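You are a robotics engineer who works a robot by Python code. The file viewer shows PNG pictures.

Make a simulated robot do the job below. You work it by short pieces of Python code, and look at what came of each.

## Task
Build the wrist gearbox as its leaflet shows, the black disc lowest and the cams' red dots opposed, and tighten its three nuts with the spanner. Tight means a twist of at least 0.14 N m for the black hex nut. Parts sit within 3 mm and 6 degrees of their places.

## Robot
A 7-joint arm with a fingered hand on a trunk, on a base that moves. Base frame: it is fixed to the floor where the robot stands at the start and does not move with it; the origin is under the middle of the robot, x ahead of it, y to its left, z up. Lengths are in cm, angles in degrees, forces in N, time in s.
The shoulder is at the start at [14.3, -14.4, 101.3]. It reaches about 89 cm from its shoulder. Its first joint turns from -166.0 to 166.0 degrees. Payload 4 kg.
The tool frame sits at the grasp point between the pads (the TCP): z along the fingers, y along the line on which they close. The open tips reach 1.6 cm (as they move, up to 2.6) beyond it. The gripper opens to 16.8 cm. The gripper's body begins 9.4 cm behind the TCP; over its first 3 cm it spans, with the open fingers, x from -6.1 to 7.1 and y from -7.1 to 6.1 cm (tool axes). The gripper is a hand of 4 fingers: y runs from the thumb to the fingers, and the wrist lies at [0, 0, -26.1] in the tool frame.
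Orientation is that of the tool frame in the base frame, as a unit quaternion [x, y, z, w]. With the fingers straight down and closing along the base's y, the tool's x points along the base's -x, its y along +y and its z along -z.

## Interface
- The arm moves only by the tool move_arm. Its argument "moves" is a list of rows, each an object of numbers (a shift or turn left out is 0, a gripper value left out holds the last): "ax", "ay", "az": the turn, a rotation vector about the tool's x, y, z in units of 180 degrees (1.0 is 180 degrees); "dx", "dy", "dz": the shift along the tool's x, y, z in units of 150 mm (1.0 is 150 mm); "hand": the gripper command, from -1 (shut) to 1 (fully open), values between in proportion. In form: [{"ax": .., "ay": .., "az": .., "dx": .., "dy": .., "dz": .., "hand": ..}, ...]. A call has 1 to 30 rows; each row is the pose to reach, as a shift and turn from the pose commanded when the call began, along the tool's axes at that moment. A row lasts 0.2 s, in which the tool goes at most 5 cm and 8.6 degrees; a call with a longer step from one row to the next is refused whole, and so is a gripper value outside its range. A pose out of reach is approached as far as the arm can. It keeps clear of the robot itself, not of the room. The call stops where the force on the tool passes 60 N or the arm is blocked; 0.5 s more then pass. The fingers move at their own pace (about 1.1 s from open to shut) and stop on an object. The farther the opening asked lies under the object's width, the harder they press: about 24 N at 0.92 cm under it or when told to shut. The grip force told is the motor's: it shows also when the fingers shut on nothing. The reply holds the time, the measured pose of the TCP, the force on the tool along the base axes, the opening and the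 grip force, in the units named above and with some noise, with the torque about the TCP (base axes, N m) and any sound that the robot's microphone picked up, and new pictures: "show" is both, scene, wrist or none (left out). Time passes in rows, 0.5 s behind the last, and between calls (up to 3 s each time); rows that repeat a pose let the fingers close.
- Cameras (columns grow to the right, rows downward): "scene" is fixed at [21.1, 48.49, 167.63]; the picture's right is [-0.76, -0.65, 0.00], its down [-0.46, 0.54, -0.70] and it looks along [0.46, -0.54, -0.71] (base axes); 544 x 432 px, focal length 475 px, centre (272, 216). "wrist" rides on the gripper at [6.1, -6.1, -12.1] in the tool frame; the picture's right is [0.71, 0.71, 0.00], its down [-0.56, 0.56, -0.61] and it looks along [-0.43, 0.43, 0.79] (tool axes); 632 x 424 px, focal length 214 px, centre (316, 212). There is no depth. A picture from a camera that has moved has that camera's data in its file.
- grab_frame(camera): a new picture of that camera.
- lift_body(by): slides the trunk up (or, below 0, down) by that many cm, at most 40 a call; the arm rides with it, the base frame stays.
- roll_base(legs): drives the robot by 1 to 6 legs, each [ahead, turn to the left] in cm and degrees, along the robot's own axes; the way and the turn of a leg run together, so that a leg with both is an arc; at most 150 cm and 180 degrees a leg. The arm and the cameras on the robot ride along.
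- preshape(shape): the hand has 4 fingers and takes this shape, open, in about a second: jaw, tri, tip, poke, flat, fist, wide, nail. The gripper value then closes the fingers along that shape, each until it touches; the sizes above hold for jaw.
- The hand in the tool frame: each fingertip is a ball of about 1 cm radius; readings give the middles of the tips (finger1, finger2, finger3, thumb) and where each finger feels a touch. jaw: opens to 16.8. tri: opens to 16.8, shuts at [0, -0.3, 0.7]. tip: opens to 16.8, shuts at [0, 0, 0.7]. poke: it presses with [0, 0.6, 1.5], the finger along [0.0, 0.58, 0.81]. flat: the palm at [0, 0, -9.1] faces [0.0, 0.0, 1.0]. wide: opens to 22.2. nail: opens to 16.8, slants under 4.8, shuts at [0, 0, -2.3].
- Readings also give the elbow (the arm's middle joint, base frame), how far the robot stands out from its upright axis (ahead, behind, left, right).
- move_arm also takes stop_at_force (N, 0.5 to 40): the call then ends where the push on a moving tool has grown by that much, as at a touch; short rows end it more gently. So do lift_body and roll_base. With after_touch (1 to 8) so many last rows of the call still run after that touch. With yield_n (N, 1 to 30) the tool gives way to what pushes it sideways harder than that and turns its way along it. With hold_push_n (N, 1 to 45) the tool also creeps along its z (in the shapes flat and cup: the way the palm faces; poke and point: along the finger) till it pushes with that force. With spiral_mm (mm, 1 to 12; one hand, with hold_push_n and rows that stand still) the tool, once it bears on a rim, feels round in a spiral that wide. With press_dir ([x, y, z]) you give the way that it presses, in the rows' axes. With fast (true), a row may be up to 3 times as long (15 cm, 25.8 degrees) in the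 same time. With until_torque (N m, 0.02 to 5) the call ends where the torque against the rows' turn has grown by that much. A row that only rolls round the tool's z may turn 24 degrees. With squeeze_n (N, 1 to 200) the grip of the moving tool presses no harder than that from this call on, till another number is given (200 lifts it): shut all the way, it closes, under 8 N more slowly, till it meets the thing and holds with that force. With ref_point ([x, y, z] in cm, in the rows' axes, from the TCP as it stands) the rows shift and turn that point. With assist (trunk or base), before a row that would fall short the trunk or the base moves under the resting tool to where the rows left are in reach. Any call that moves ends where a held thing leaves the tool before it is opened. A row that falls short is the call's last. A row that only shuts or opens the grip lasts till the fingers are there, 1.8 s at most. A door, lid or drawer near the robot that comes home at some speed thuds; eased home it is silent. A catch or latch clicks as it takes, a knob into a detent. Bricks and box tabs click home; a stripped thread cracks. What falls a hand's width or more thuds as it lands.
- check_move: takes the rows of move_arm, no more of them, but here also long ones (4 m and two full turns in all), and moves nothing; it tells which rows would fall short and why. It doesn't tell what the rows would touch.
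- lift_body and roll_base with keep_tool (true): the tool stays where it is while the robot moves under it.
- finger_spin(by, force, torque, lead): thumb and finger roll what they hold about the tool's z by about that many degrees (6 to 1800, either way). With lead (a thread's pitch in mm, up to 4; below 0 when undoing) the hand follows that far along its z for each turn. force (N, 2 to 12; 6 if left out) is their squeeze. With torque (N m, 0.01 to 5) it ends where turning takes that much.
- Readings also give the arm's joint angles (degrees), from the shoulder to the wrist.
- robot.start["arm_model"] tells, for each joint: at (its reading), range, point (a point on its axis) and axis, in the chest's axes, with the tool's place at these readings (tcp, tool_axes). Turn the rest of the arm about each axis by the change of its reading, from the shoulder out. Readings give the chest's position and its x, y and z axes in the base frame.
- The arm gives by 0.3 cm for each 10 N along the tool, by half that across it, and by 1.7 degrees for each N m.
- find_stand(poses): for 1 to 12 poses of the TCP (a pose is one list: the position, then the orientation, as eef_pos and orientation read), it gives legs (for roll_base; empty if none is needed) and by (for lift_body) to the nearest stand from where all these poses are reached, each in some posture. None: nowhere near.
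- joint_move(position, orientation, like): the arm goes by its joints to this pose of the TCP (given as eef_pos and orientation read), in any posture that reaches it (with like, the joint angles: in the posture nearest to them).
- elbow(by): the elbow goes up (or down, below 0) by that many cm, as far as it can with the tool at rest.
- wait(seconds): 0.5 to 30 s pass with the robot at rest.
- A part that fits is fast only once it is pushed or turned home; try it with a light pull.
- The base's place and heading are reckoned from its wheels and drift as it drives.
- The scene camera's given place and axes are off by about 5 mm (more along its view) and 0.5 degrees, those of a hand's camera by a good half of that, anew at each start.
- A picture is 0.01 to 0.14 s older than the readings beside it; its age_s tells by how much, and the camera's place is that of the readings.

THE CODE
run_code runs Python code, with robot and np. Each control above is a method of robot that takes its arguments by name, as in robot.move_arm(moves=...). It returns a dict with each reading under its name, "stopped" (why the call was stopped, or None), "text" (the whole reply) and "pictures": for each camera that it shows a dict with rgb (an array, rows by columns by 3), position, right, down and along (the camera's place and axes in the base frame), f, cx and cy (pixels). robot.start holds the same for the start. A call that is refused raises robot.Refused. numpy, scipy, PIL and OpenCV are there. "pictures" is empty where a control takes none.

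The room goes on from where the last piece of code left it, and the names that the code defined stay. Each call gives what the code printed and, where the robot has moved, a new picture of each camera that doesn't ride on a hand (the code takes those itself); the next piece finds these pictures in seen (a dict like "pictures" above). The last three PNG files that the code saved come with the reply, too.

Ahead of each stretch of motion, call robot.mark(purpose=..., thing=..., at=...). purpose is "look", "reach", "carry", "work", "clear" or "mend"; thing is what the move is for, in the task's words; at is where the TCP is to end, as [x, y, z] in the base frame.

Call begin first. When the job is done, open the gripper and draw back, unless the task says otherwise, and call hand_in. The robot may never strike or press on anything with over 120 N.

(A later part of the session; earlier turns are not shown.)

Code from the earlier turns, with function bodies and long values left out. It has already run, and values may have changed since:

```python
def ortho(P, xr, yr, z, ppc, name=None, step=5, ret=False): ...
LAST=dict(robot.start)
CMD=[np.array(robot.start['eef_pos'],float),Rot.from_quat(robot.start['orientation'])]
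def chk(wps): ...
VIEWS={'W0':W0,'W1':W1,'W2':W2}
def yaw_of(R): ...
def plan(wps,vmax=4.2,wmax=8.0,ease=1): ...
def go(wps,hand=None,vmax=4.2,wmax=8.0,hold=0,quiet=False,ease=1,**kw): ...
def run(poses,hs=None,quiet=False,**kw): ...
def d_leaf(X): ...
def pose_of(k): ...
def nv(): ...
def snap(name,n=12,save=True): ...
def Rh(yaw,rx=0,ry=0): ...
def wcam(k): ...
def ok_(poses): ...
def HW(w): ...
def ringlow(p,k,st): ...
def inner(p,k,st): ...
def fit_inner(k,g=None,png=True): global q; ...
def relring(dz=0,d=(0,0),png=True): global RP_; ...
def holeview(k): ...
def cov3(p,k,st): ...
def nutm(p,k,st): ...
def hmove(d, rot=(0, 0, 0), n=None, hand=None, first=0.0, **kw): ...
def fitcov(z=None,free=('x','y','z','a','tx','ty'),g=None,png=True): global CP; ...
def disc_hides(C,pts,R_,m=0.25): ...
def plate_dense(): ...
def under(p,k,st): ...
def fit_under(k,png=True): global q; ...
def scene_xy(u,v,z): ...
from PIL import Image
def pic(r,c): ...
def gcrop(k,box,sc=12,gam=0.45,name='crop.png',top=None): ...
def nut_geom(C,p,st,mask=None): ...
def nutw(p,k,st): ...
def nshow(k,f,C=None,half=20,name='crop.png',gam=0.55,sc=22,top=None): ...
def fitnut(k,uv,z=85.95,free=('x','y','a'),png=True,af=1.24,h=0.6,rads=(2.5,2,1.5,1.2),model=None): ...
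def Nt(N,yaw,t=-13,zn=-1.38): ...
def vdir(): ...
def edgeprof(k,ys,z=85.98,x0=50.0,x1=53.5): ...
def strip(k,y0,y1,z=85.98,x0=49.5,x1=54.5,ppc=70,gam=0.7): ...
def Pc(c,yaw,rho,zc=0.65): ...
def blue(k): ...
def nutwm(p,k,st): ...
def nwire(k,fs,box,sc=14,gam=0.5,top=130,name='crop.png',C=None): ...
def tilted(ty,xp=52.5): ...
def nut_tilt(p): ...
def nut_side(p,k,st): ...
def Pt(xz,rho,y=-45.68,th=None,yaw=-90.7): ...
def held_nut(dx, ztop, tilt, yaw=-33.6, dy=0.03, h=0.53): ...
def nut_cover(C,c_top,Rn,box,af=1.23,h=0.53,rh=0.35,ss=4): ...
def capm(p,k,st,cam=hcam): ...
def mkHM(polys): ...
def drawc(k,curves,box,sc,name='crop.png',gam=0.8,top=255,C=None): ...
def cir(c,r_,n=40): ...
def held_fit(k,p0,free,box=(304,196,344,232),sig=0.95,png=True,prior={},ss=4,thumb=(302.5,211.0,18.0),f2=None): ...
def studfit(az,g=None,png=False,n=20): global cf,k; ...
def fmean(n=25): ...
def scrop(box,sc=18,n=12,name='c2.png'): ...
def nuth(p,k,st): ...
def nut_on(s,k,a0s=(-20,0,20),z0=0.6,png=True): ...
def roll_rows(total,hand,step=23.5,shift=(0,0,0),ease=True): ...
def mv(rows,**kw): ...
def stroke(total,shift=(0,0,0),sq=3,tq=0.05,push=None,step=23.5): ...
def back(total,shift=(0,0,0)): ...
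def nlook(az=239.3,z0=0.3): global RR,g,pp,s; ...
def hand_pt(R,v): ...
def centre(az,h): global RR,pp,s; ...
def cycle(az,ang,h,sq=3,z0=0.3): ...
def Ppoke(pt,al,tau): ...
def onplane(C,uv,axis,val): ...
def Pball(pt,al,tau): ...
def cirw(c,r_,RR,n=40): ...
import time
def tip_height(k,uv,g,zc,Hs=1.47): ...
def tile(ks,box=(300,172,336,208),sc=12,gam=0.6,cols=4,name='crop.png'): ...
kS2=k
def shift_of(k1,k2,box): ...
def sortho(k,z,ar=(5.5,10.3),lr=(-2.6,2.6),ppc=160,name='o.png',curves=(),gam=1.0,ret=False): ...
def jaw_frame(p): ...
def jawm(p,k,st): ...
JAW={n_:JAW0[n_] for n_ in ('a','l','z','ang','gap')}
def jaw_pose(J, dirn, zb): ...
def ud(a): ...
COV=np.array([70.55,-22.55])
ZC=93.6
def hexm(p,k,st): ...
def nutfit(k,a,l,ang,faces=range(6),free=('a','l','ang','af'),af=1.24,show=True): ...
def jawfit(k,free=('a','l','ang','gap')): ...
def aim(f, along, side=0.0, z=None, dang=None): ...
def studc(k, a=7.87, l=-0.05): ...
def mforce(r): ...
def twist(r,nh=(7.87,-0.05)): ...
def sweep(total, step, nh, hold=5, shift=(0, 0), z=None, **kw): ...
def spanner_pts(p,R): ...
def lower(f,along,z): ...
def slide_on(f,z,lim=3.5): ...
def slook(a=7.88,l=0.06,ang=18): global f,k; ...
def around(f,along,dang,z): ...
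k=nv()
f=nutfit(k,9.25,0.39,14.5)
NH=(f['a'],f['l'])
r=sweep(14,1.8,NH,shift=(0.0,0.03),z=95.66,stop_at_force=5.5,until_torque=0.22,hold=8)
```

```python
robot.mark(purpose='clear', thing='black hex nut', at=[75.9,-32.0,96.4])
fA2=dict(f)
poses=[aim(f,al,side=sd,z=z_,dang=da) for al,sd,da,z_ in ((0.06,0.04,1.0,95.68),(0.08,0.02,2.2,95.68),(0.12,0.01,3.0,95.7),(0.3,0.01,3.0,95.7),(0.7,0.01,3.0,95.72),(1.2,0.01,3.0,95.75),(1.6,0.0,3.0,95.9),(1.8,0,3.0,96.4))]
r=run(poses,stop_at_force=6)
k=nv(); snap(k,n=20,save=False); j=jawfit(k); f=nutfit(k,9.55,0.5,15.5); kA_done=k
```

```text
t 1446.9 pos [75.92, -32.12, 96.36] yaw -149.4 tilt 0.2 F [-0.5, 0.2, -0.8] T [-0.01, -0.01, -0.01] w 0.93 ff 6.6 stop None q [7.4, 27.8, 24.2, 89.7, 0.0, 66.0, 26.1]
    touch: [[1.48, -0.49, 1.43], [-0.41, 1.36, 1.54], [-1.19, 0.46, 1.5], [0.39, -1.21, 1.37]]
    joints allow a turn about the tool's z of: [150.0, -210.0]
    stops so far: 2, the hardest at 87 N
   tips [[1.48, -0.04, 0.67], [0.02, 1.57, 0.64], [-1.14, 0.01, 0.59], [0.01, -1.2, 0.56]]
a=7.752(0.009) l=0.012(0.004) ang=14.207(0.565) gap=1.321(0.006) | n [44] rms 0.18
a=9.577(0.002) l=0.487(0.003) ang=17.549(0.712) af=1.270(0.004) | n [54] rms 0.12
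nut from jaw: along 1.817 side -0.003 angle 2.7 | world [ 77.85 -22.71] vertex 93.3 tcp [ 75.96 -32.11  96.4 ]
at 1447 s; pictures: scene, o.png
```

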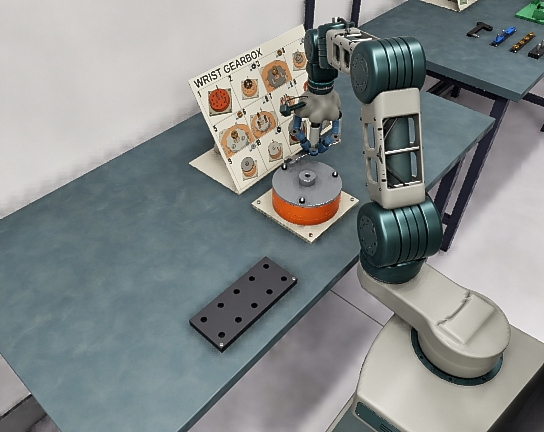

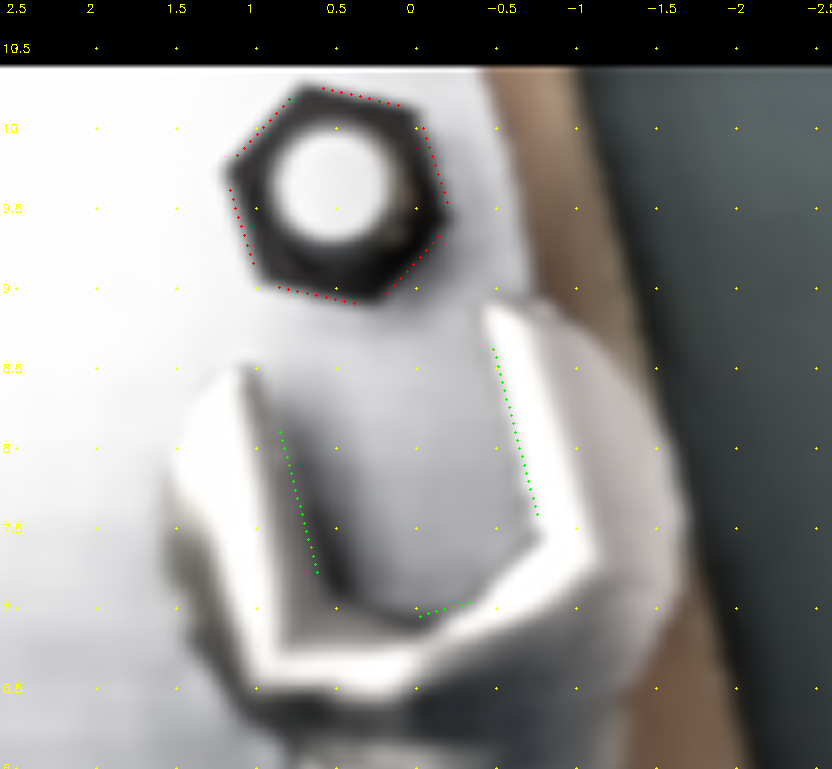

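```python
dB=235.6
ph,RB_=jaw_pose(np.array([67.15,-16.2])-1.75*ud(dB),dB,95.4); print(ph,yaw_of(RB_))
p0=CMD[0].copy(); y0=yaw_of(CMD[1])
wps=[(p0+[0,0.0,1.9],Rh(y0+5)),(np.array([76.5,-24,98.7]),Rh(-85)),(ph+[0.6,-2.2,1.0],Rh(yaw_of(RB_)-16)),(ph,RB_)]
print(ok_(wps),'leaflet clearance',min(float(d_leaf(spanner_pts(*q)).min())-1.1 for q in plan(wps)))
print([ (np.round(spanner_pts(*q)[0],1).tolist()) for q in plan(wps,vmax=3.0,ease=2)][::2])
robot.mark(purpose='carry', thing='spanner', at=[73.1,-11.1,95.8])
r=go(wps,vmax=3.0,ease=2)
k=nv(); snap(k,n=24,save=False); j=jawfit(k)
sortho(k,ZC+0.35-pose_of(k)[0][2],ar=(6.0,10.8));
```

```text
[74.04 -9.63 97.4 ] -4.200000000000007
True leaflet clearance 5.427668201171143
[[77.5, -24.4, 95.2], [75.9, -23.0, 96.6], [74.0, -21.2, 96.7], [72.2, -19.9, 96.8], [70.7, -19.0, 96.9], [69.3, -18.1, 96.8], [68.1, -17.2, 96.8], [67.5, -16.3, 96.7], [67.4, -15.5, 96.6], [67.8, -14.9, 96.1], [68.1, -14.7, 95.6]]
t 1451.5 pos [74.11, -9.47, 97.44] yaw -4.2 tilt 0.2 F [-0.1, 1.1, 0.0] T [-0.01, 0.0, -0.02] w 0.93 ff 6.2 stop None q [4.3, -0.6, 5.7, 113.0, 0.3, 61.5, -87.8]
    touch: [[1.42, -0.53, 1.44], [-0.45, 1.5, 1.5], [-1.09, 0.41, 1.45], [0.36, -1.17, 1.43]]
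    joints allow a turn about the tool's z of: [270.0, -90.0]
    stops so far: 2, the hardest at 87 N
a=7.754(0.006) l=-0.018(0.004) ang=17.081(0.639) gap=1.450(0.006) | n [45] rms 0.18
at 1451 s; pictures: scene, o.png
```

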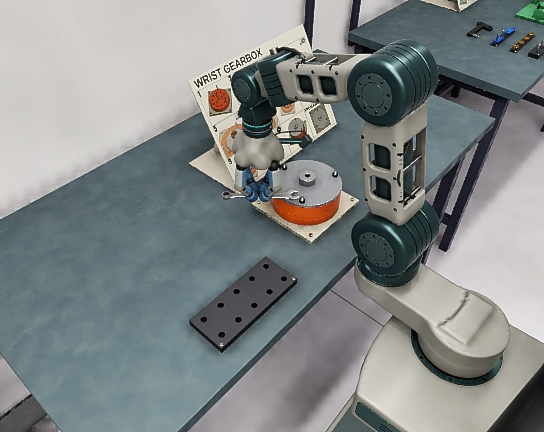

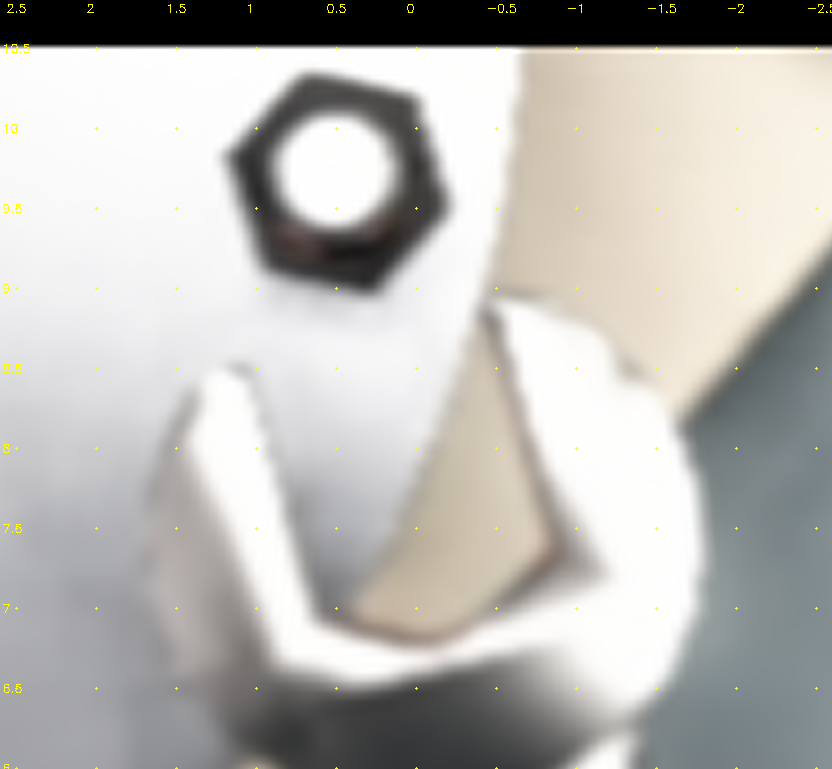

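```python
JAW.update(l=0.025,a=7.80)
f=nutfit(k,9.67,0.5,15,show=False)
r=lower(f,1.5,95.8)
k=nv(); snap(k,n=24,save=False); f=nutfit(k,9.27,0.42,15)
robot.mark(purpose='work', thing='black hex nut', at=[73.1,-11.1,95.8])
if abs(f['side'])<0.09 and abs(f['dang'])<2 and abs(f['af']-1.265)<0.03 and not r['stopped']:
    r=slide_on(f,95.76); slook(7.93,0.06,15); twist(LAST,(7.93,0.06))
```

```text
a=9.661(0.003) l=0.485(0.004) ang=17.440(0.825) af=1.264(0.005) | n [54] rms 0.18
nut from jaw: along 1.916 side -0.030 angle 2.6 | world [ 67.08 -16.19] vertex 238.2 tcp [74.08 -9.51 97.41]
[73.48 -9.65 95.8 ] -1.6
t 1453.2 pos [73.6, -9.4, 95.92] yaw -1.6 tilt 0.2 F [-0.5, -0.7, -1.5] T [-0.02, 0.02, 0.0] w 0.93 ff 6.3 stop None q [4.8, -1.3, 5.8, 116.2, 0.2, 58.1, -90.4]
    mean force: [-0.15, -0.03, -0.7]
    touch: [[1.48, -0.57, 1.5], [-0.44, 1.45, 1.49], [-1.2, 0.4, 1.51], [0.41, -1.1, 1.42]]
    joints allow a turn about the tool's z of: [280.0, -90.0]
    stops so far: 2, the hardest at 87 N
   tips [[1.48, -0.04, 0.67], [0.02, 1.57, 0.64], [-1.14, 0.01, 0.59], [0.01, -1.2, 0.56]]
a=9.197(0.003) l=0.403(0.003) ang=14.911(0.718) af=1.260(0.004) | n [54] rms 0.13
nut from jaw: along 1.447 side 0.008 angle 0.1 | world [ 67.08 -16.04] vertex 238.3 tcp [73.49 -9.42 95.8 ]
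t 1454.8 pos [73.54, -9.53, 95.63] yaw -1.7 tilt 0.2 F [-0.3, -0.3, -0.2] T [-0.01, -0.03, -0.01] w 0.93 ff 6.6 stop stopped in row 5: the force on the tool changed by as much as was asked; the commanded pose now lies on the row's line, as far along as the tool got q [4.9, -1.2, 5.9, 116.3, 0.2, 57.9, -90.4]
    touch: [[1.43, -0.56, 1.49], [-0.38, 1.41, 1.49], [-1.18, 0.35, 1.51], [0.39, -1.16, 1.37]]
    joints allow a turn about the tool's z of: [280.0, -90.0]
    stops so far: 2, the hardest at 87 N
    stopped in row 5: the force on the tool changed by as much as was asked; the commanded pose now lies on the row's line, as far along as the tool got
   tips [[1.48, -0.04, 0.67], [0.02, 1.57, 0.64], [-1.14, 0.01, 0.59], [0.01, -1.2, 0.56]]
a=8.032(0.006) l=0.167(0.011) ang=31.159(1.673) | n [14] rms 0.32
nut from jaw: along 0.260 side 0.078 angle 16.4 | world [ 67.85 -15.2 ] vertex 254.4 tcp [73.58 -9.57 95.71]
touch [[1.43, -0.56, 1.49], [-0.38, 1.41, 1.49], [-1.18, 0.35, 1.51], [0.39, -1.16, 1.37]]
yaw -1.7 handle 43.3  twist -0.011 (Ft -0.01 Fr -0.42 Fz -0.20 Tz -0.01) z 95.63 j7 -90.4 stopped in row 5: the force on the tool changed by as much as was asked; the commanded pose now lies on the row's line, as far along as the tool got
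at 1455 s; pictures: scene, o.png
```

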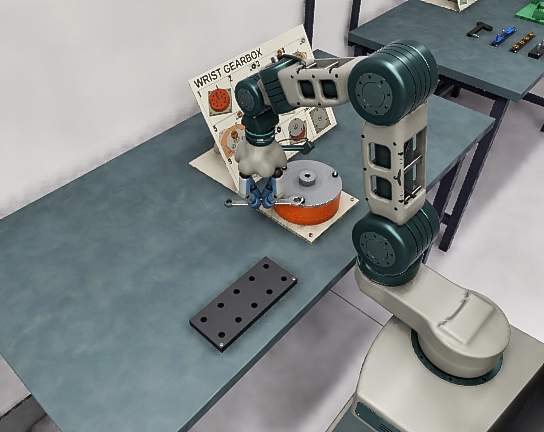

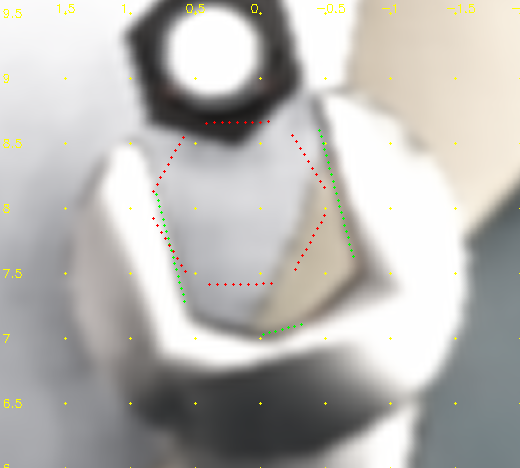

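```python
j=jawfit(k); f=nutfit(k,9.17,0.36,15)
kq=k
sortho(k,-1.6,ar=(7.6,10.1),lr=(-1.3,1.7),ppc=280,curves=[(jawm(JAW,k,None)[1],(0,255,0))],gam=1.3);
```

```text
a=7.737(0.006) l=0.033(0.003) ang=15.281(0.555) gap=1.328(0.006) | n [46] rms 0.14
a=9.169(0.003) l=0.354(0.003) ang=14.730(0.686) af=1.258(0.004) | n [54] rms 0.10
nut from jaw: along 1.407 side -0.032 angle -0.1 | world [ 67.15 -16.11] vertex 238.0 tcp [73.58 -9.57 95.71]
at 1455 s; pictures: o.png
```

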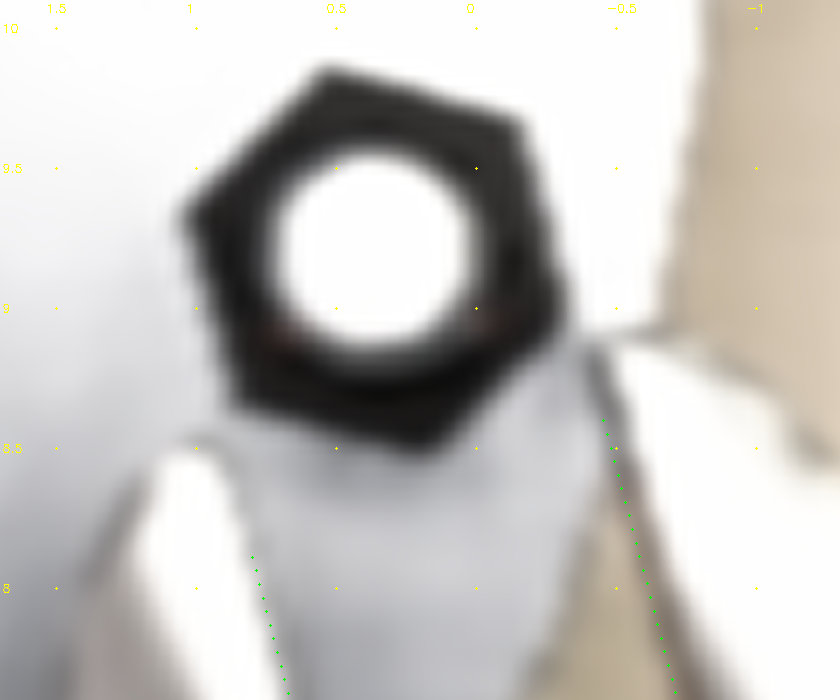

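```python
JAW.update(l=0.033,a=7.78)
f=nutfit(k,9.17,0.36,15,show=False)
r=slide_on(f,95.76,lim=4.5)
if not r['stopped']: slook(7.9,0.06,15); twist(LAST,(7.9,0.06))
else:
    k=nv(); snap(k,n=24,save=False); sortho(k,-1.6,ar=(7.0,10.1),lr=(-1.3,1.7),ppc=250,curves=[(jawm(JAW,k,None)[1],(0,255,0))],gam=1.3);
```

```text
a=9.169(0.003) l=0.354(0.003) ang=14.730(0.686) af=1.258(0.004) | n [54] rms 0.10
nut from jaw: along 1.425 side -0.045 angle -0.1 | world [ 67.15 -16.11] vertex 238.0 tcp [73.58 -9.57 95.71]
t 1457.2 pos [72.59, -10.74, 95.84] yaw -1.6 tilt 0.3 F [1.5, -0.6, 0.0] T [0.0, -0.02, 0.01] w 0.93 ff 7.1 stop None q [6.3, -0.9, 4.0, 118.2, -0.5, 57.5, -91.7]
    mean force: [0.41, 0.2, -0.73]
    touch: [[1.5, -0.52, 1.55], [-0.48, 1.4, 1.57], [-1.2, 0.39, 1.55], [0.37, -1.25, 1.42]]
    joints allow a turn about the tool's z of: [280.0, -90.0]
    stops so far: 2, the hardest at 87 N
   tips [[1.48, -0.04, 0.67], [0.02, 1.57, 0.64], [-1.14, 0.01, 0.59], [0.01, -1.2, 0.56]]
a=7.819(0.004) l=0.034(0.006) ang=15.243(1.174) | n [18] rms 0.03
nut from jaw: along 0.038 side -0.009 angle 0.4 | world [ 66.96 -16.16] vertex 238.6 tcp [ 72.62 -10.77  95.86]
touch [[1.5, -0.52, 1.55], [-0.48, 1.4, 1.57], [-1.2, 0.39, 1.55], [0.37, -1.25, 1.42]]
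yaw -1.6 handle 43.4  twist -0.001 (Ft -0.14 Fr 0.43 Fz -0.73 Tz 0.01) z 95.84 j7 -91.7
at 1457 s; pictures: scene, o.png
```

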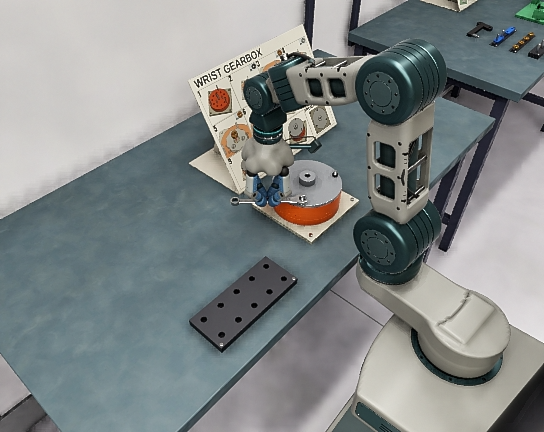

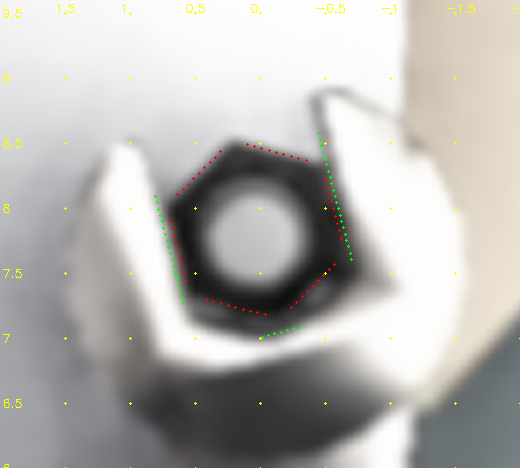

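```python
NH=(f['a'],f['l'])
r=sweep(6,1.2,NH,shift=(-0.03,0.04),z=95.7,stop_at_force=6,hold=8)
slook(7.83,0.09,18)
```

```text
yaw -7.5 handle 37.5  twist 0.362 (Ft 2.84 Fr -0.28 Fz 0.02 Tz 0.14) z 95.72 j7 -87.0 
a=7.817(0.004) l=0.046(0.006) ang=18.882(1.176) | n [18] rms 0.04
nut from jaw: along 0.039 side 0.003 angle 4.1 | world [ 67.09 -16.21] vertex 236.3 tcp [ 73.27 -11.42  95.77]
touch [[1.54, -0.41, 1.51], [-0.36, 1.48, 1.56], [-1.11, 0.4, 1.48], [0.46, -1.2, 1.37]]
at 1460 s; pictures: scene, o.png
```

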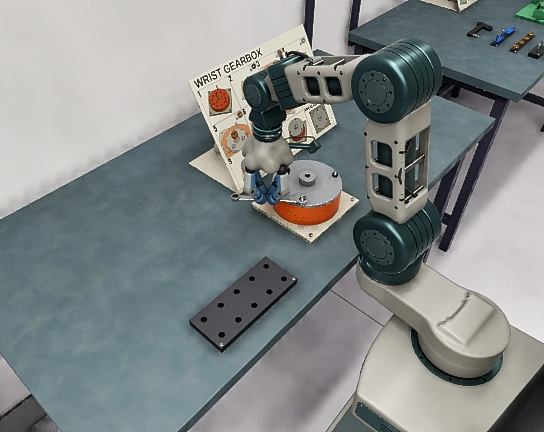

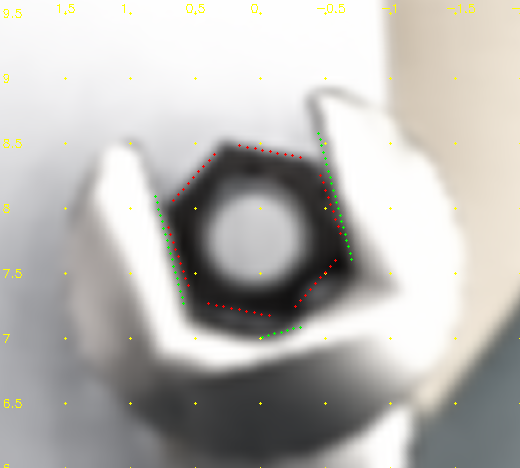

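```python
robot.mark(purpose='clear', thing='black hex nut', at=[74.2,-9.8,96.4])
poses=[aim(f,al,side=sd,z=z_,dang=da) for al,sd,da,z_ in ((0.04,0.01,1.0,95.7),(0.06,0.01,2.2,95.7),(0.1,0.02,3.3,95.72),(0.3,0.02,3.3,95.72),(0.7,0.02,3.3,95.74),(1.2,0.02,3.3,95.78),(1.6,0.01,3.3,95.95),(1.8,0,3.3,96.5))]
r=run(poses,stop_at_force=6)
k=nv(); snap(k,n=20,save=False); f=nutfit(k,9.55,0.48,15.5); kB_done2=k
p0=CMD[0].copy(); y0=yaw_of(CMD[1])
wps=[(p0+[-0.3,0.2,1.8],Rh(y0+4)),(np.array([66,-10.5,98.6]),Rh(22)),(np.array([57.5,-15.5,98.2]),Rh(40)),(np.array([55.7,-18.3,95.0]),Rh(42.5)),(np.array([55.7,-18.85,89.3]),Rh(42.5))]
chk(wps+[(np.array([55.7,-18.85,87.8]),Rh(42.5))])
for q in plan(wps,vmax=2.8,ease=2): 
    sp=spanner_pts(*q); print(np.round(q[0],1),'jaw',np.round(sp[0],1),'r from cover centre %.1f'%np.hypot(*(sp[0][:2]-COV)))
```

```text
t 1462.2 pos [74.03, -9.68, 96.59] yaw -4.1 tilt 0.3 F [0.3, 0.8, -1.4] T [0.0, 0.04, 0.01] w 0.93 ff 6.6 stop None q [4.8, -0.9, 5.9, 114.3, -0.3, 59.6, -87.8]
    touch: [[1.52, -0.49, 1.52], [-0.41, 1.4, 1.52], [-1.23, 0.45, 1.43], [0.39, -1.24, 1.4]]
    joints allow a turn about the tool's z of: [270.0, -90.0]
    stops so far: 2, the hardest at 87 N
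   tips [[1.48, -0.04, 0.67], [0.02, 1.57, 0.64], [-1.14, 0.01, 0.59], [0.01, -1.2, 0.56]]
a=9.568(0.003) l=0.407(0.003) ang=16.857(0.753) af=1.265(0.004) | n [54] rms 0.16
nut from jaw: along 1.824 side -0.095 angle 2.1 | world [ 67.07 -16.19] vertex 237.6 tcp [74.04 -9.64 96.61]
every row is in reach
fingertips at the last pose, as now bent (base frame): [[54.5, -20.1, 87.2], [54.6, -18.0, 87.2], [56.5, -18.3, 87.3], [56.5, -20.0, 87.3]]
[73.7 -9.4 97.1] jaw [ 68.  -14.7  95.3] r from cover centre 8.2
[72.4 -9.6 97.8] jaw [ 67.2 -15.3  96. ] r from cover centre 8.0
[70.2 -9.8 98.4] jaw [ 65.7 -16.2  96.6] r from cover centre 8.0
[ 67.6 -10.4  98.5] jaw [ 64.  -17.3  96.7] r from cover centre 8.4
[ 65.1 -11.3  98.5] jaw [ 62.2 -18.5  96.7] r from cover centre 9.2
[ 62.7 -12.5  98.4] jaw [ 60.5 -20.   96.6] r from cover centre 10.4
[ 60.3 -13.8  98.3] jaw [ 58.8 -21.5  96.5] r from cover centre 11.8
[ 58.3 -15.3  97.7] jaw [ 57.4 -23.   95.9] r from cover centre 13.2
[ 56.8 -16.8  96.5] jaw [ 56.2 -24.6  94.7] r from cover centre 14.5
[ 56.  -17.9  94.5] jaw [ 55.6 -25.7  92.7] r from cover centre 15.3
[ 55.7 -18.6  92. ] jaw [ 55.4 -26.4  90.2] r from cover centre 15.7
[ 55.7 -18.8  90.2] jaw [ 55.4 -26.6  88.4] r from cover centre 15.7
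[ 55.7 -18.8  89.3] jaw [ 55.4 -26.6  87.5] r from cover centre 15.7
at 1462 s; pictures: scene, o.png
```

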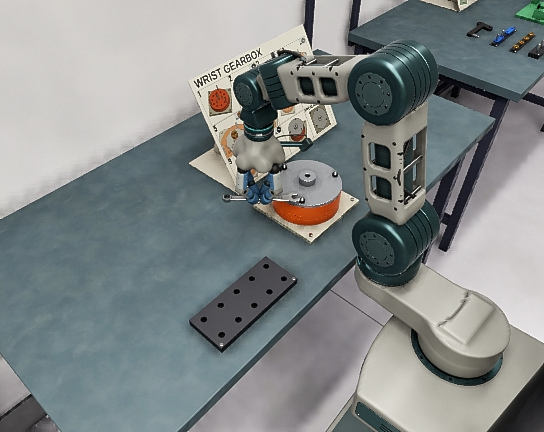

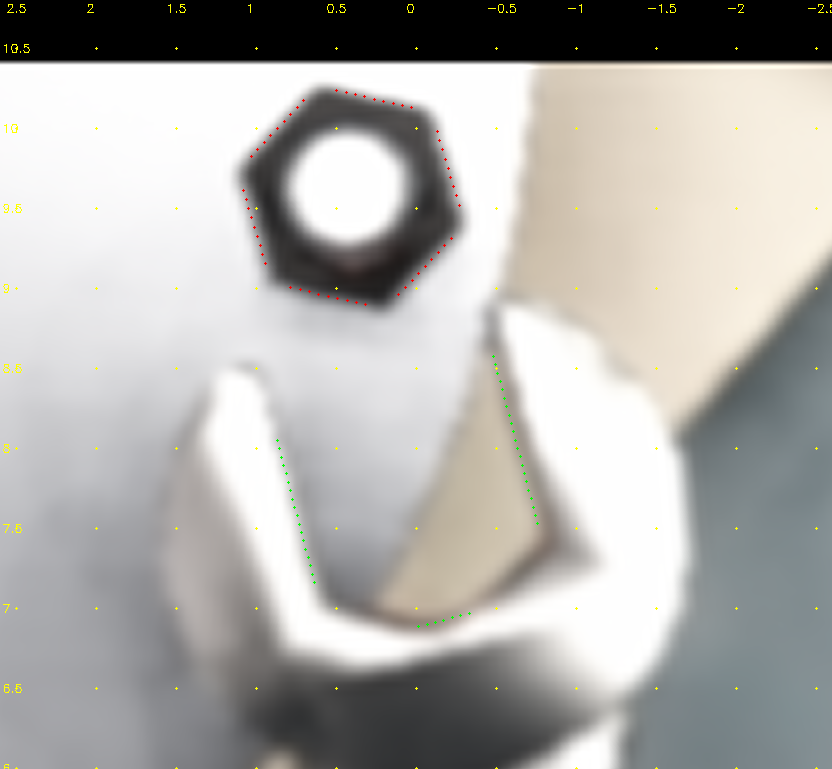

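```python
robot.mark(purpose='carry', thing='spanner', at=[55.7,-18.85,87.95])
r=go(wps,vmax=2.8,ease=2)
k=nv(); snap(k,n=16,save=False); P=VIEWS[k]
Image.fromarray(np.uint8(P['rgb'].clip(0,255))).resize((1264,848),Image.LANCZOS).save('w.png')
```

```text
t 1465.3 pos [55.66, -18.86, 89.41] yaw 42.5 tilt 0.0 F [-0.1, -0.6, 0.1] T [0.01, -0.01, -0.01] w 0.93 ff 6.8 stop None q [53.8, -56.9, -8.6, 147.8, 0.0, 40.7, -127.6]
    touch: [[1.55, -0.52, 1.5], [-0.33, 1.32, 1.59], [-1.29, 0.4, 1.49], [0.41, -1.18, 1.35]]
    joints allow a turn about the tool's z of: [300.0, -50.0]
    stops so far: 2, the hardest at 87 N
at 1465 s; pictures: scene, w.png
```

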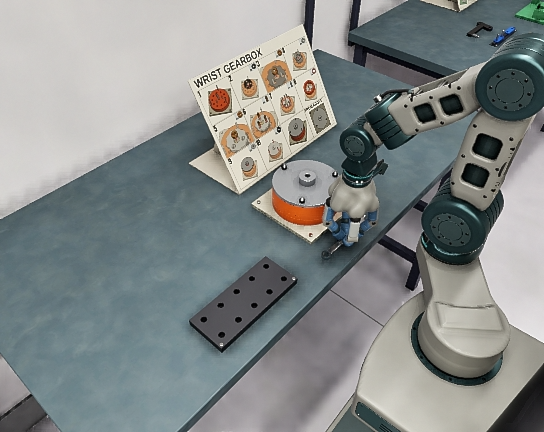

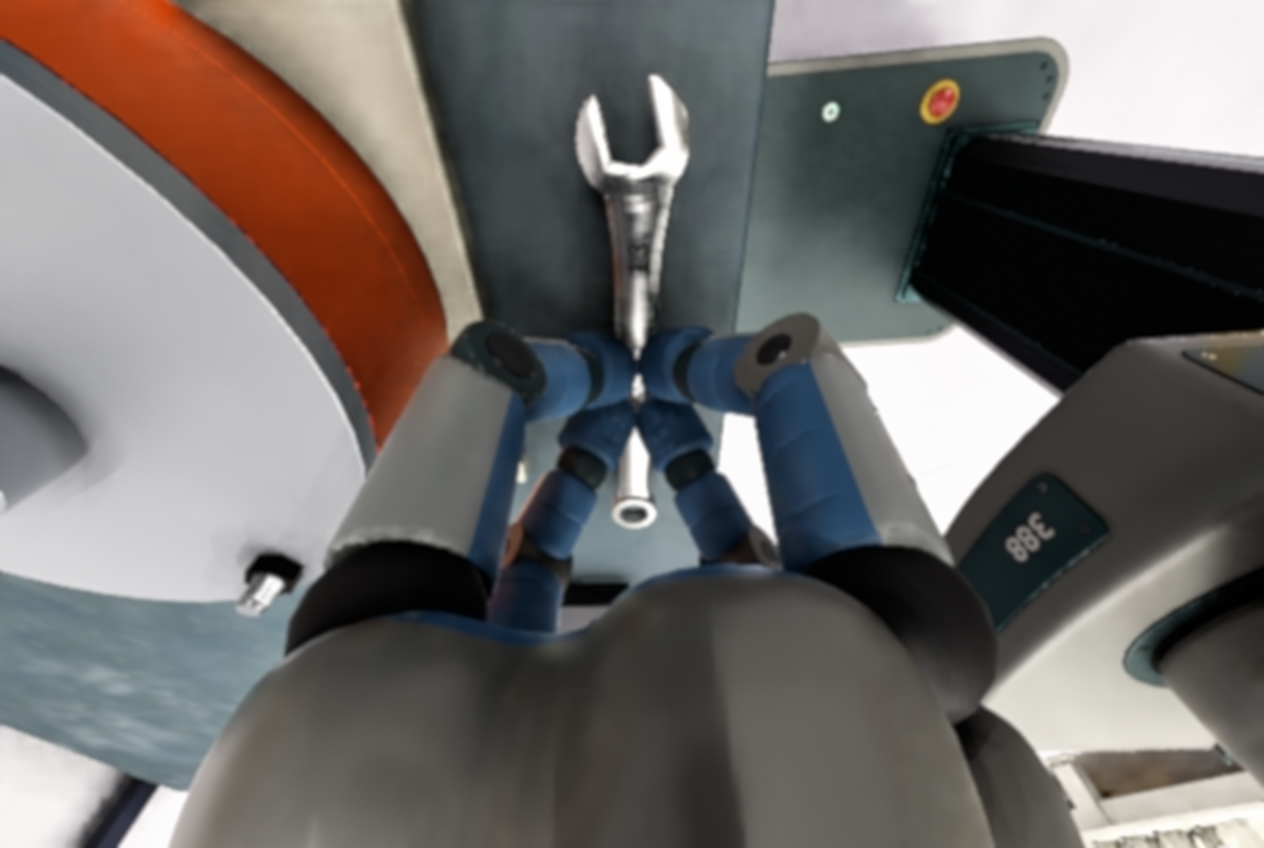

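```python
p=np.array([55.7,-18.85,0]); R1=Rh(42.5)
r=run([(p+[0,0,z],R1) for z in (88.9,88.45,88.15,87.98,87.85,87.75,87.68,87.68,87.68)],stop_at_force=2.5)
```

```text
t 1467.5 pos [55.75, -19.11, 87.81] yaw 42.2 tilt 0.3 F [-0.5, -0.1, 0.8] T [0.1, 0.01, 0.0] w 0.94 ff 6.8 stop stopped in row 8: the force on the tool changed by as much as was asked; the commanded pose now lies on the row's line, as far along as the tool got q [65.5, -71.6, 0.2, 142.1, -0.2, 37.5, -124.4]
    touch: [[1.5, -0.43, 1.48], [-0.37, 1.29, 1.44], [-1.08, 0.27, 1.33], [0.41, -1.26, 1.48]]
    joints allow a turn about the tool's z of: [290.0, -50.0]
    stops so far: 2, the hardest at 87 N
    stopped in row 8: the force on the tool changed by as much as was asked; the commanded pose now lies on the row's line, as far along as the tool got
   tips [[1.48, -0.04, 0.67], [-0.06, 1.38, 0.69], [-1.14, 0.01, 0.59], [0.01, -1.2, 0.56]]
at 1467 s; pictures: scene
```

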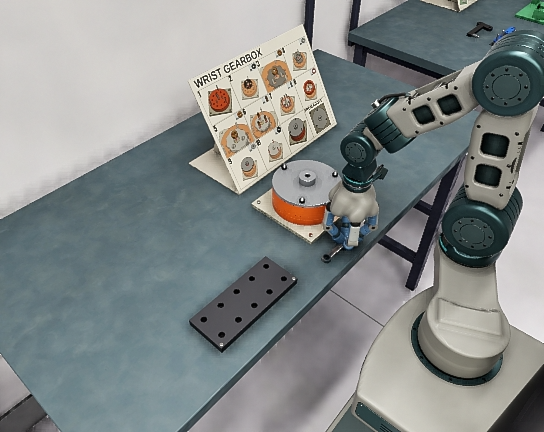

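```python
robot.mark(purpose='clear', thing='spanner', at=[55.0,-10.0,110.0])
p=CMD[0].copy()
poses=[(p+[0,0,0.03],R1),(p+[0,0,0.08],R1),(p+[0,0,0.12],R1),(p+[0,0,0.2],R1),(p+[0,0,0.7],R1),(p+[-0.1,0.1,2.2],R1),(p+[-0.2,0.4,4.8],R1),(p+[-0.3,1.0,8.0],R1),(p+[-0.3,1.8,11.5],R1)]
wp2=[(np.array([55.5,-14.0,105]),Rh(42.5)),(np.array([55.5,-9.0,111]),Rh(42.5))]
print(ok_(poses+wp2))
r=run(poses,hs=[HW(2.9)]*7+[HW(3.5),HW(5)],squeeze_n=200)
k=nv(); snap(k,n=20,save=False); kF1=k
if not r['stopped']:
    r=go(wp2,hand=HW(14),vmax=3.2)
k=nv(); snap(k,n=20,save=False); kF2=k
Image.fromarray(np.uint8(VIEWS[kF1]['rgb'].clip(0,255))).resize((1264,848),Image.LANCZOS).save('w1.png')
Image.fromarray(np.uint8(VIEWS[kF2]['rgb'].clip(0,255))).resize((1264,848),Image.LANCZOS).save('w.png')
```

```text
True
t 1469.7 pos [55.4, -17.29, 99.29] yaw 42.3 tilt 0.3 F [0.4, -0.2, 0.3] T [0.0, 0.01, 0.01] w 4.87 ff 0.0 stop None q [67.0, -78.1, -14.3, 130.0, 0.2, 64.1, -119.7]
    joints allow a turn about the tool's z of: [290.0, -50.0]
    stops so far: 2, the hardest at 87 N
   tips [[3.46, 0.01, 0.73], [-0.02, 3.46, 0.72], [-3.52, 0.07, 0.67], [0.04, -3.42, 0.66]]
t 1471.3 pos [55.24, -8.88, 111.19] yaw 42.6 tilt 0.1 F [0.8, 0.9, 0.2] T [0.01, -0.04, 0.0] w 13.88 ff 0.1 stop None q [53.1, -81.7, -19.2, 110.2, 1.9, 88.9, -103.9]
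    joints allow a turn about the tool's z of: [340.0, -110.0]
    stops so far: 2, the hardest at 87 N
at 1471 s; pictures: scene, w1.png, w.png
```

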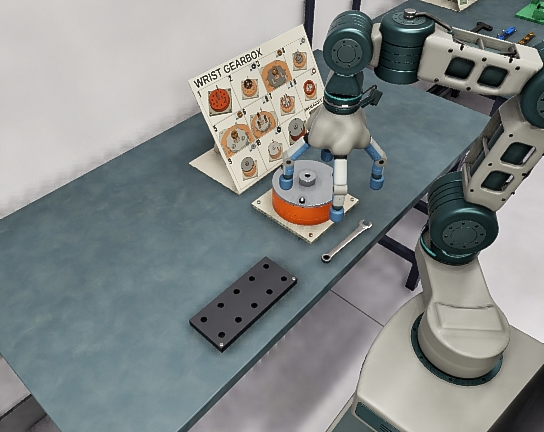

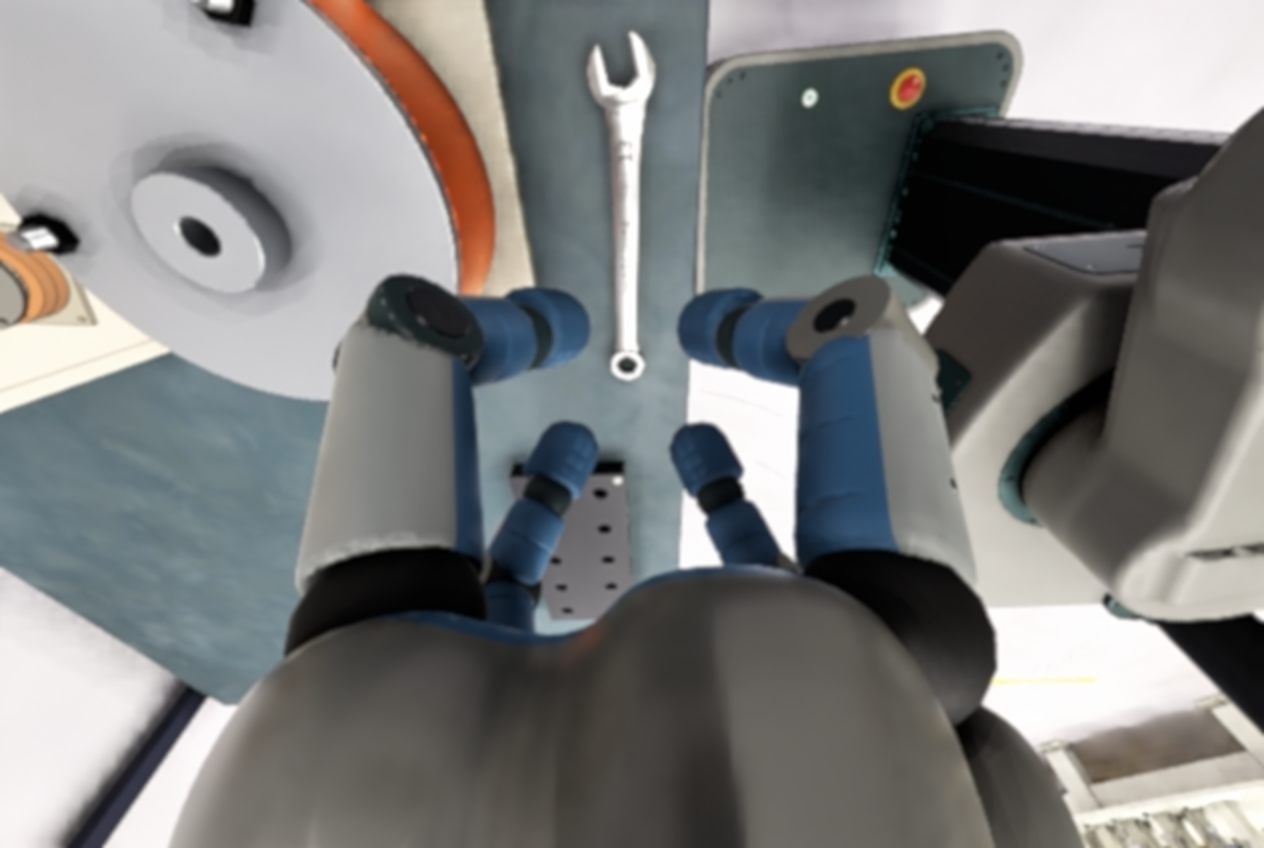

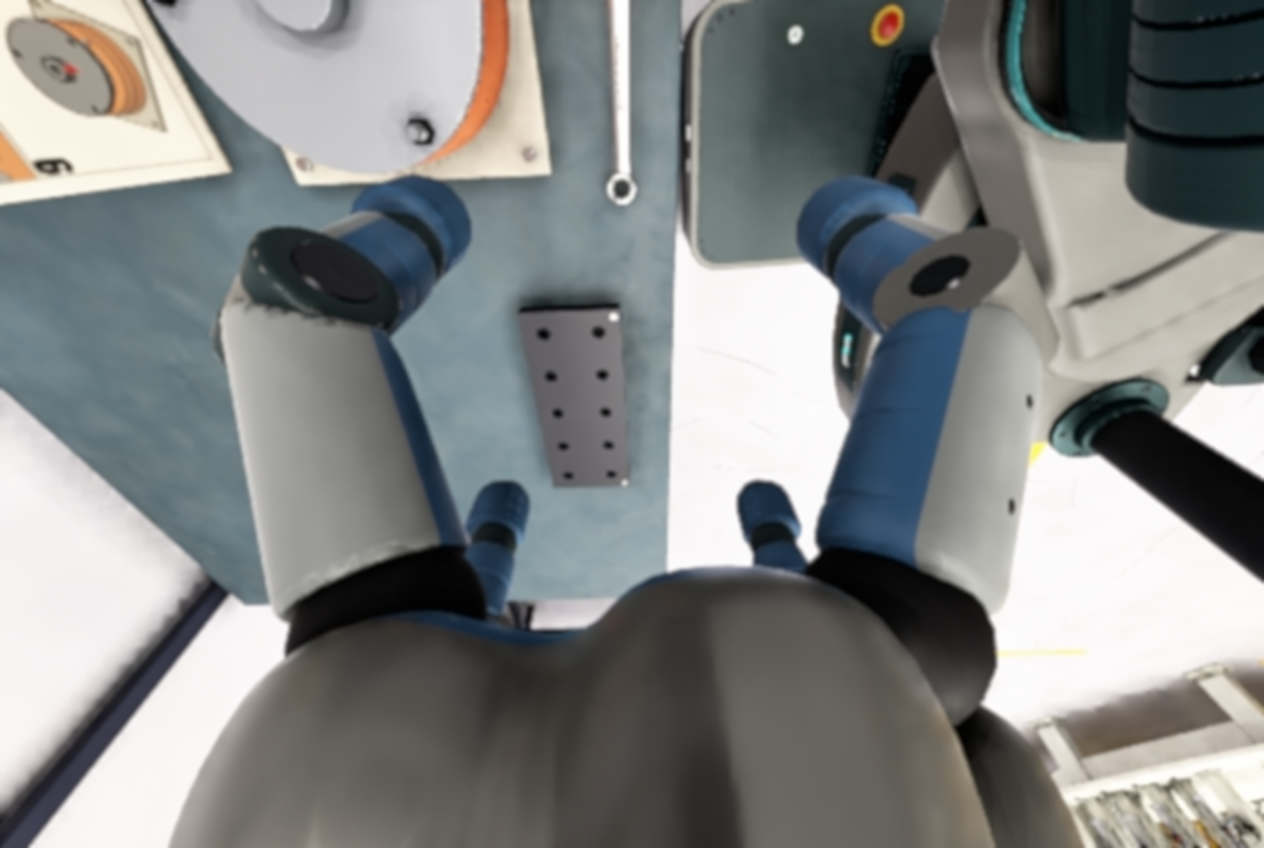

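```python
st=robot.start['pictures']['scene']['rgb']
now=np.mean([robot.grab_frame(camera='scene')['pictures']['scene']['rgb'].astype(float) for _ in range(10)],0)
o=np.hstack([st,now.astype(np.uint8)]); Image.fromarray(o).resize((1632,648),Image.LANCZOS).save('cmp.png')
a=np.hstack([st[20:290,170:400],now[20:290,170:400].astype(np.uint8)]); Image.fromarray(a).resize((1610,945),Image.LANCZOS).save('cmp2.png')
a=ortho(wcam(kF1),(52.5,59.5),(-30,-9),86.4,50,step=1); b=ortho(wcam(kS2),(52.5,59.5),(-30,-9),86.4,50,step=1); Image.fromarray(np.vstack([b,a])).save('o.png')
print(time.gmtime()[3:5], LAST['text'].split('\n')[-1])
```

```text
(15, 18) stops so far: 2, the hardest at 87 N
at 1471 s; pictures: cmp.png, cmp2.png, o.png
```

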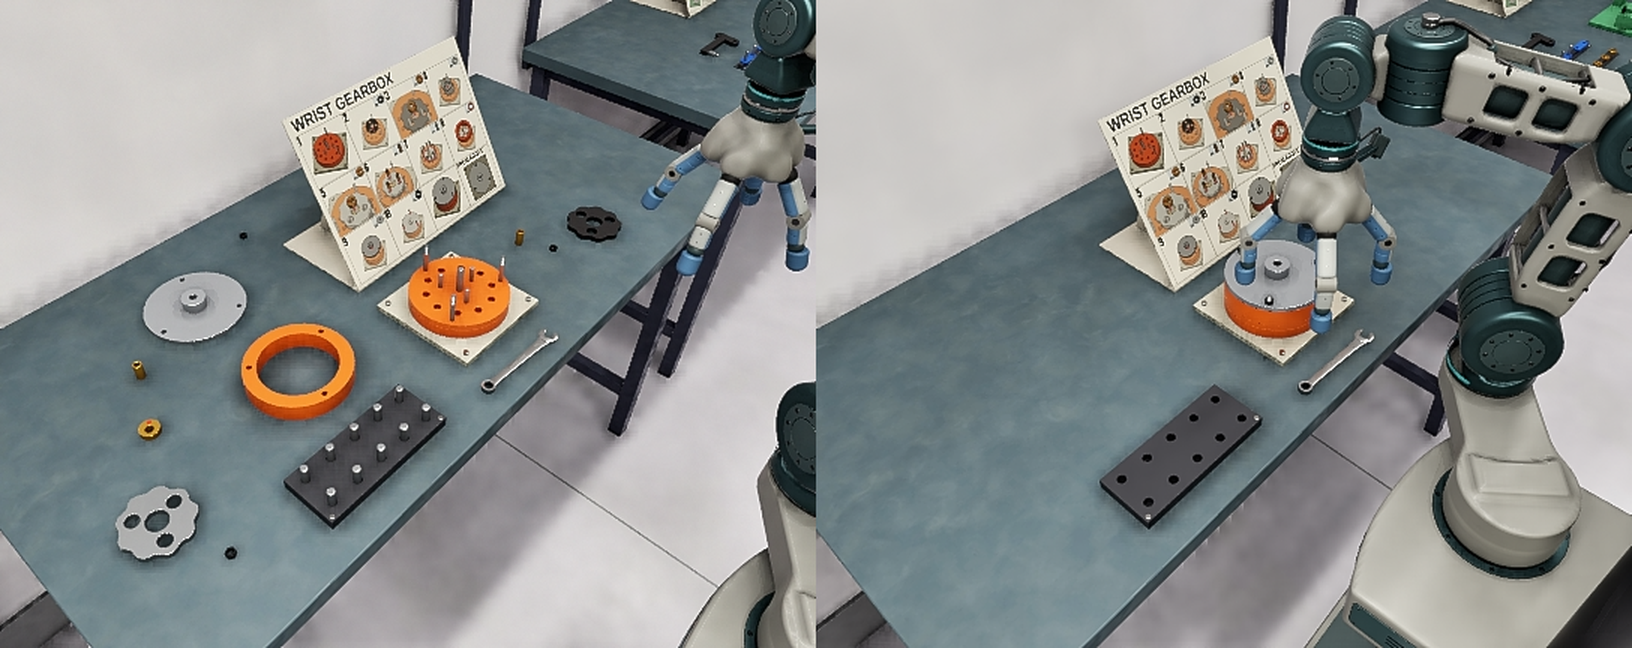

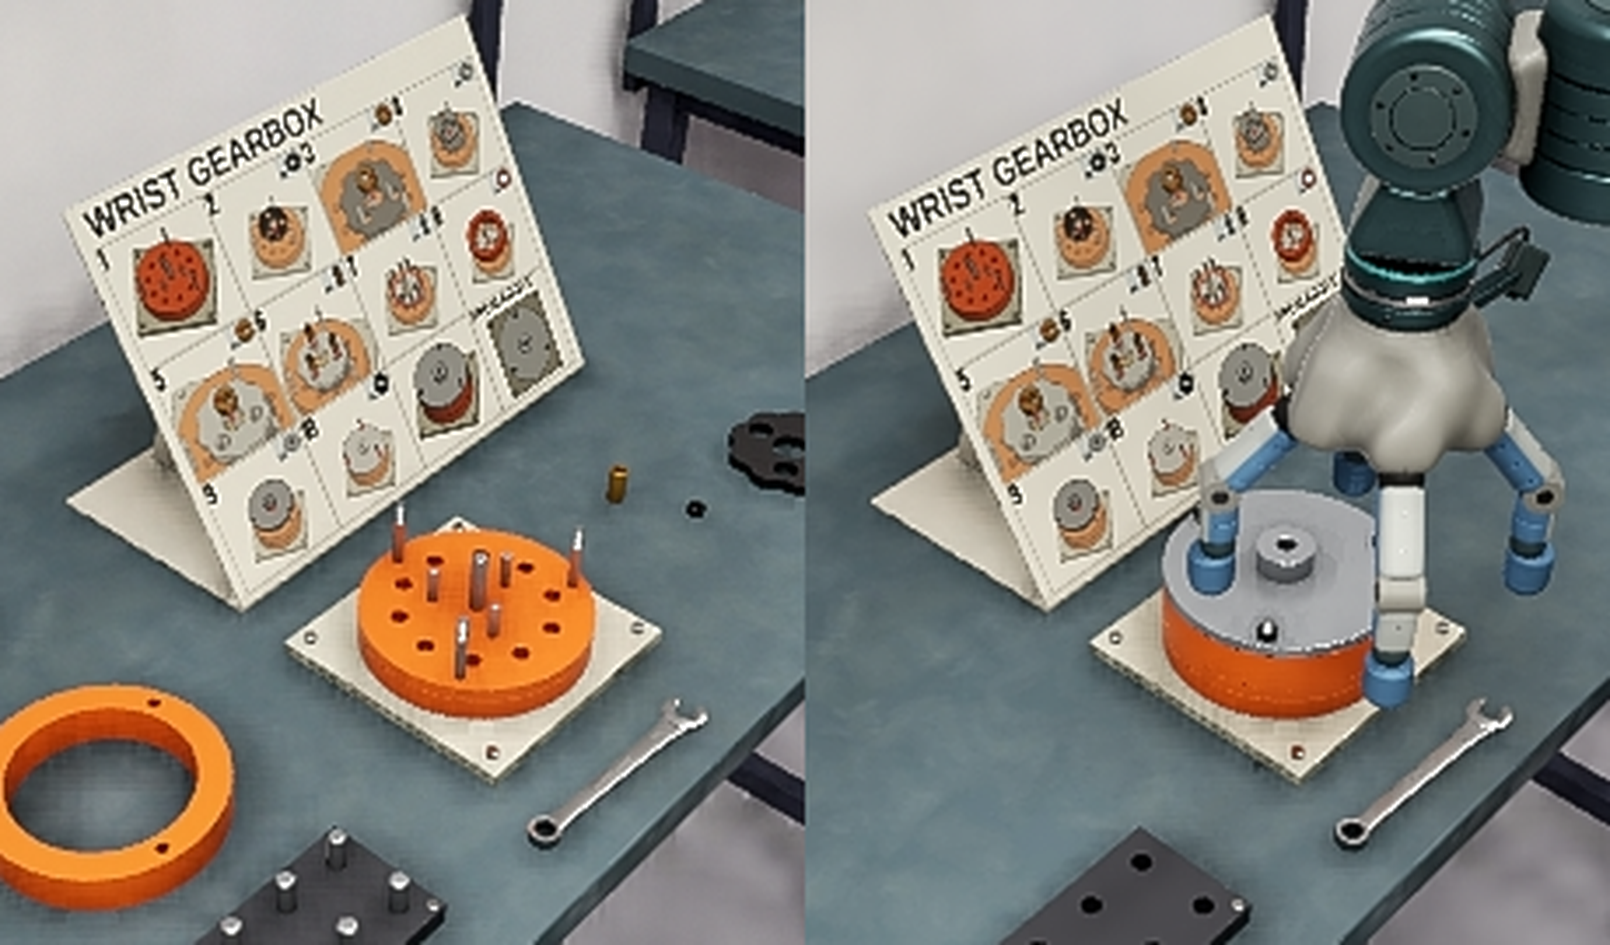

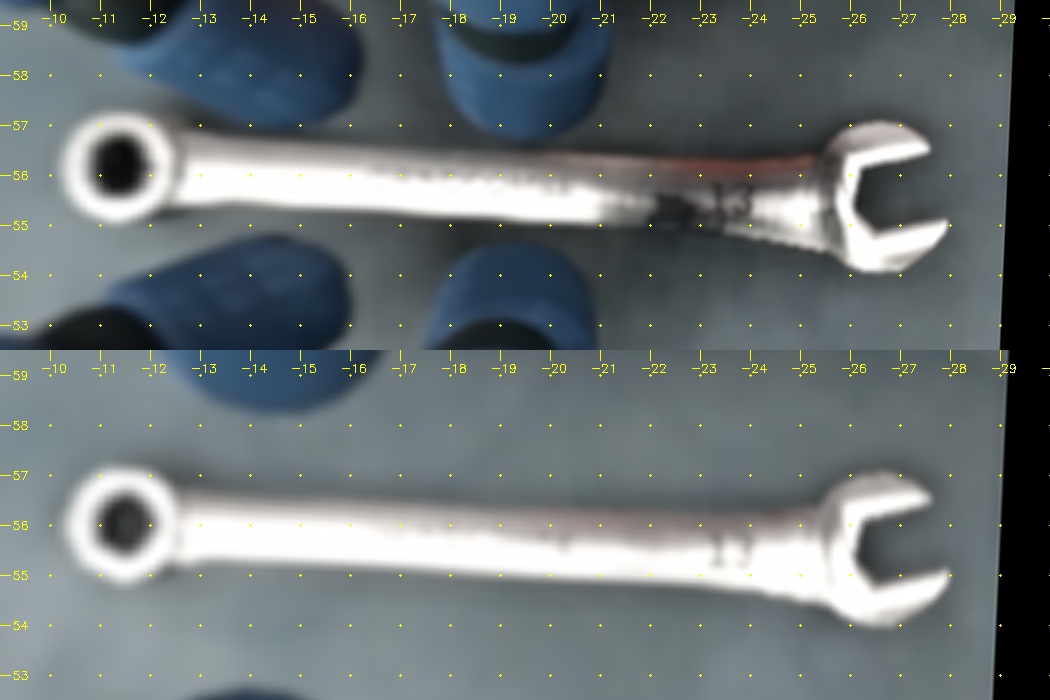

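Request:
hand_in()

```text
Handed in.
```

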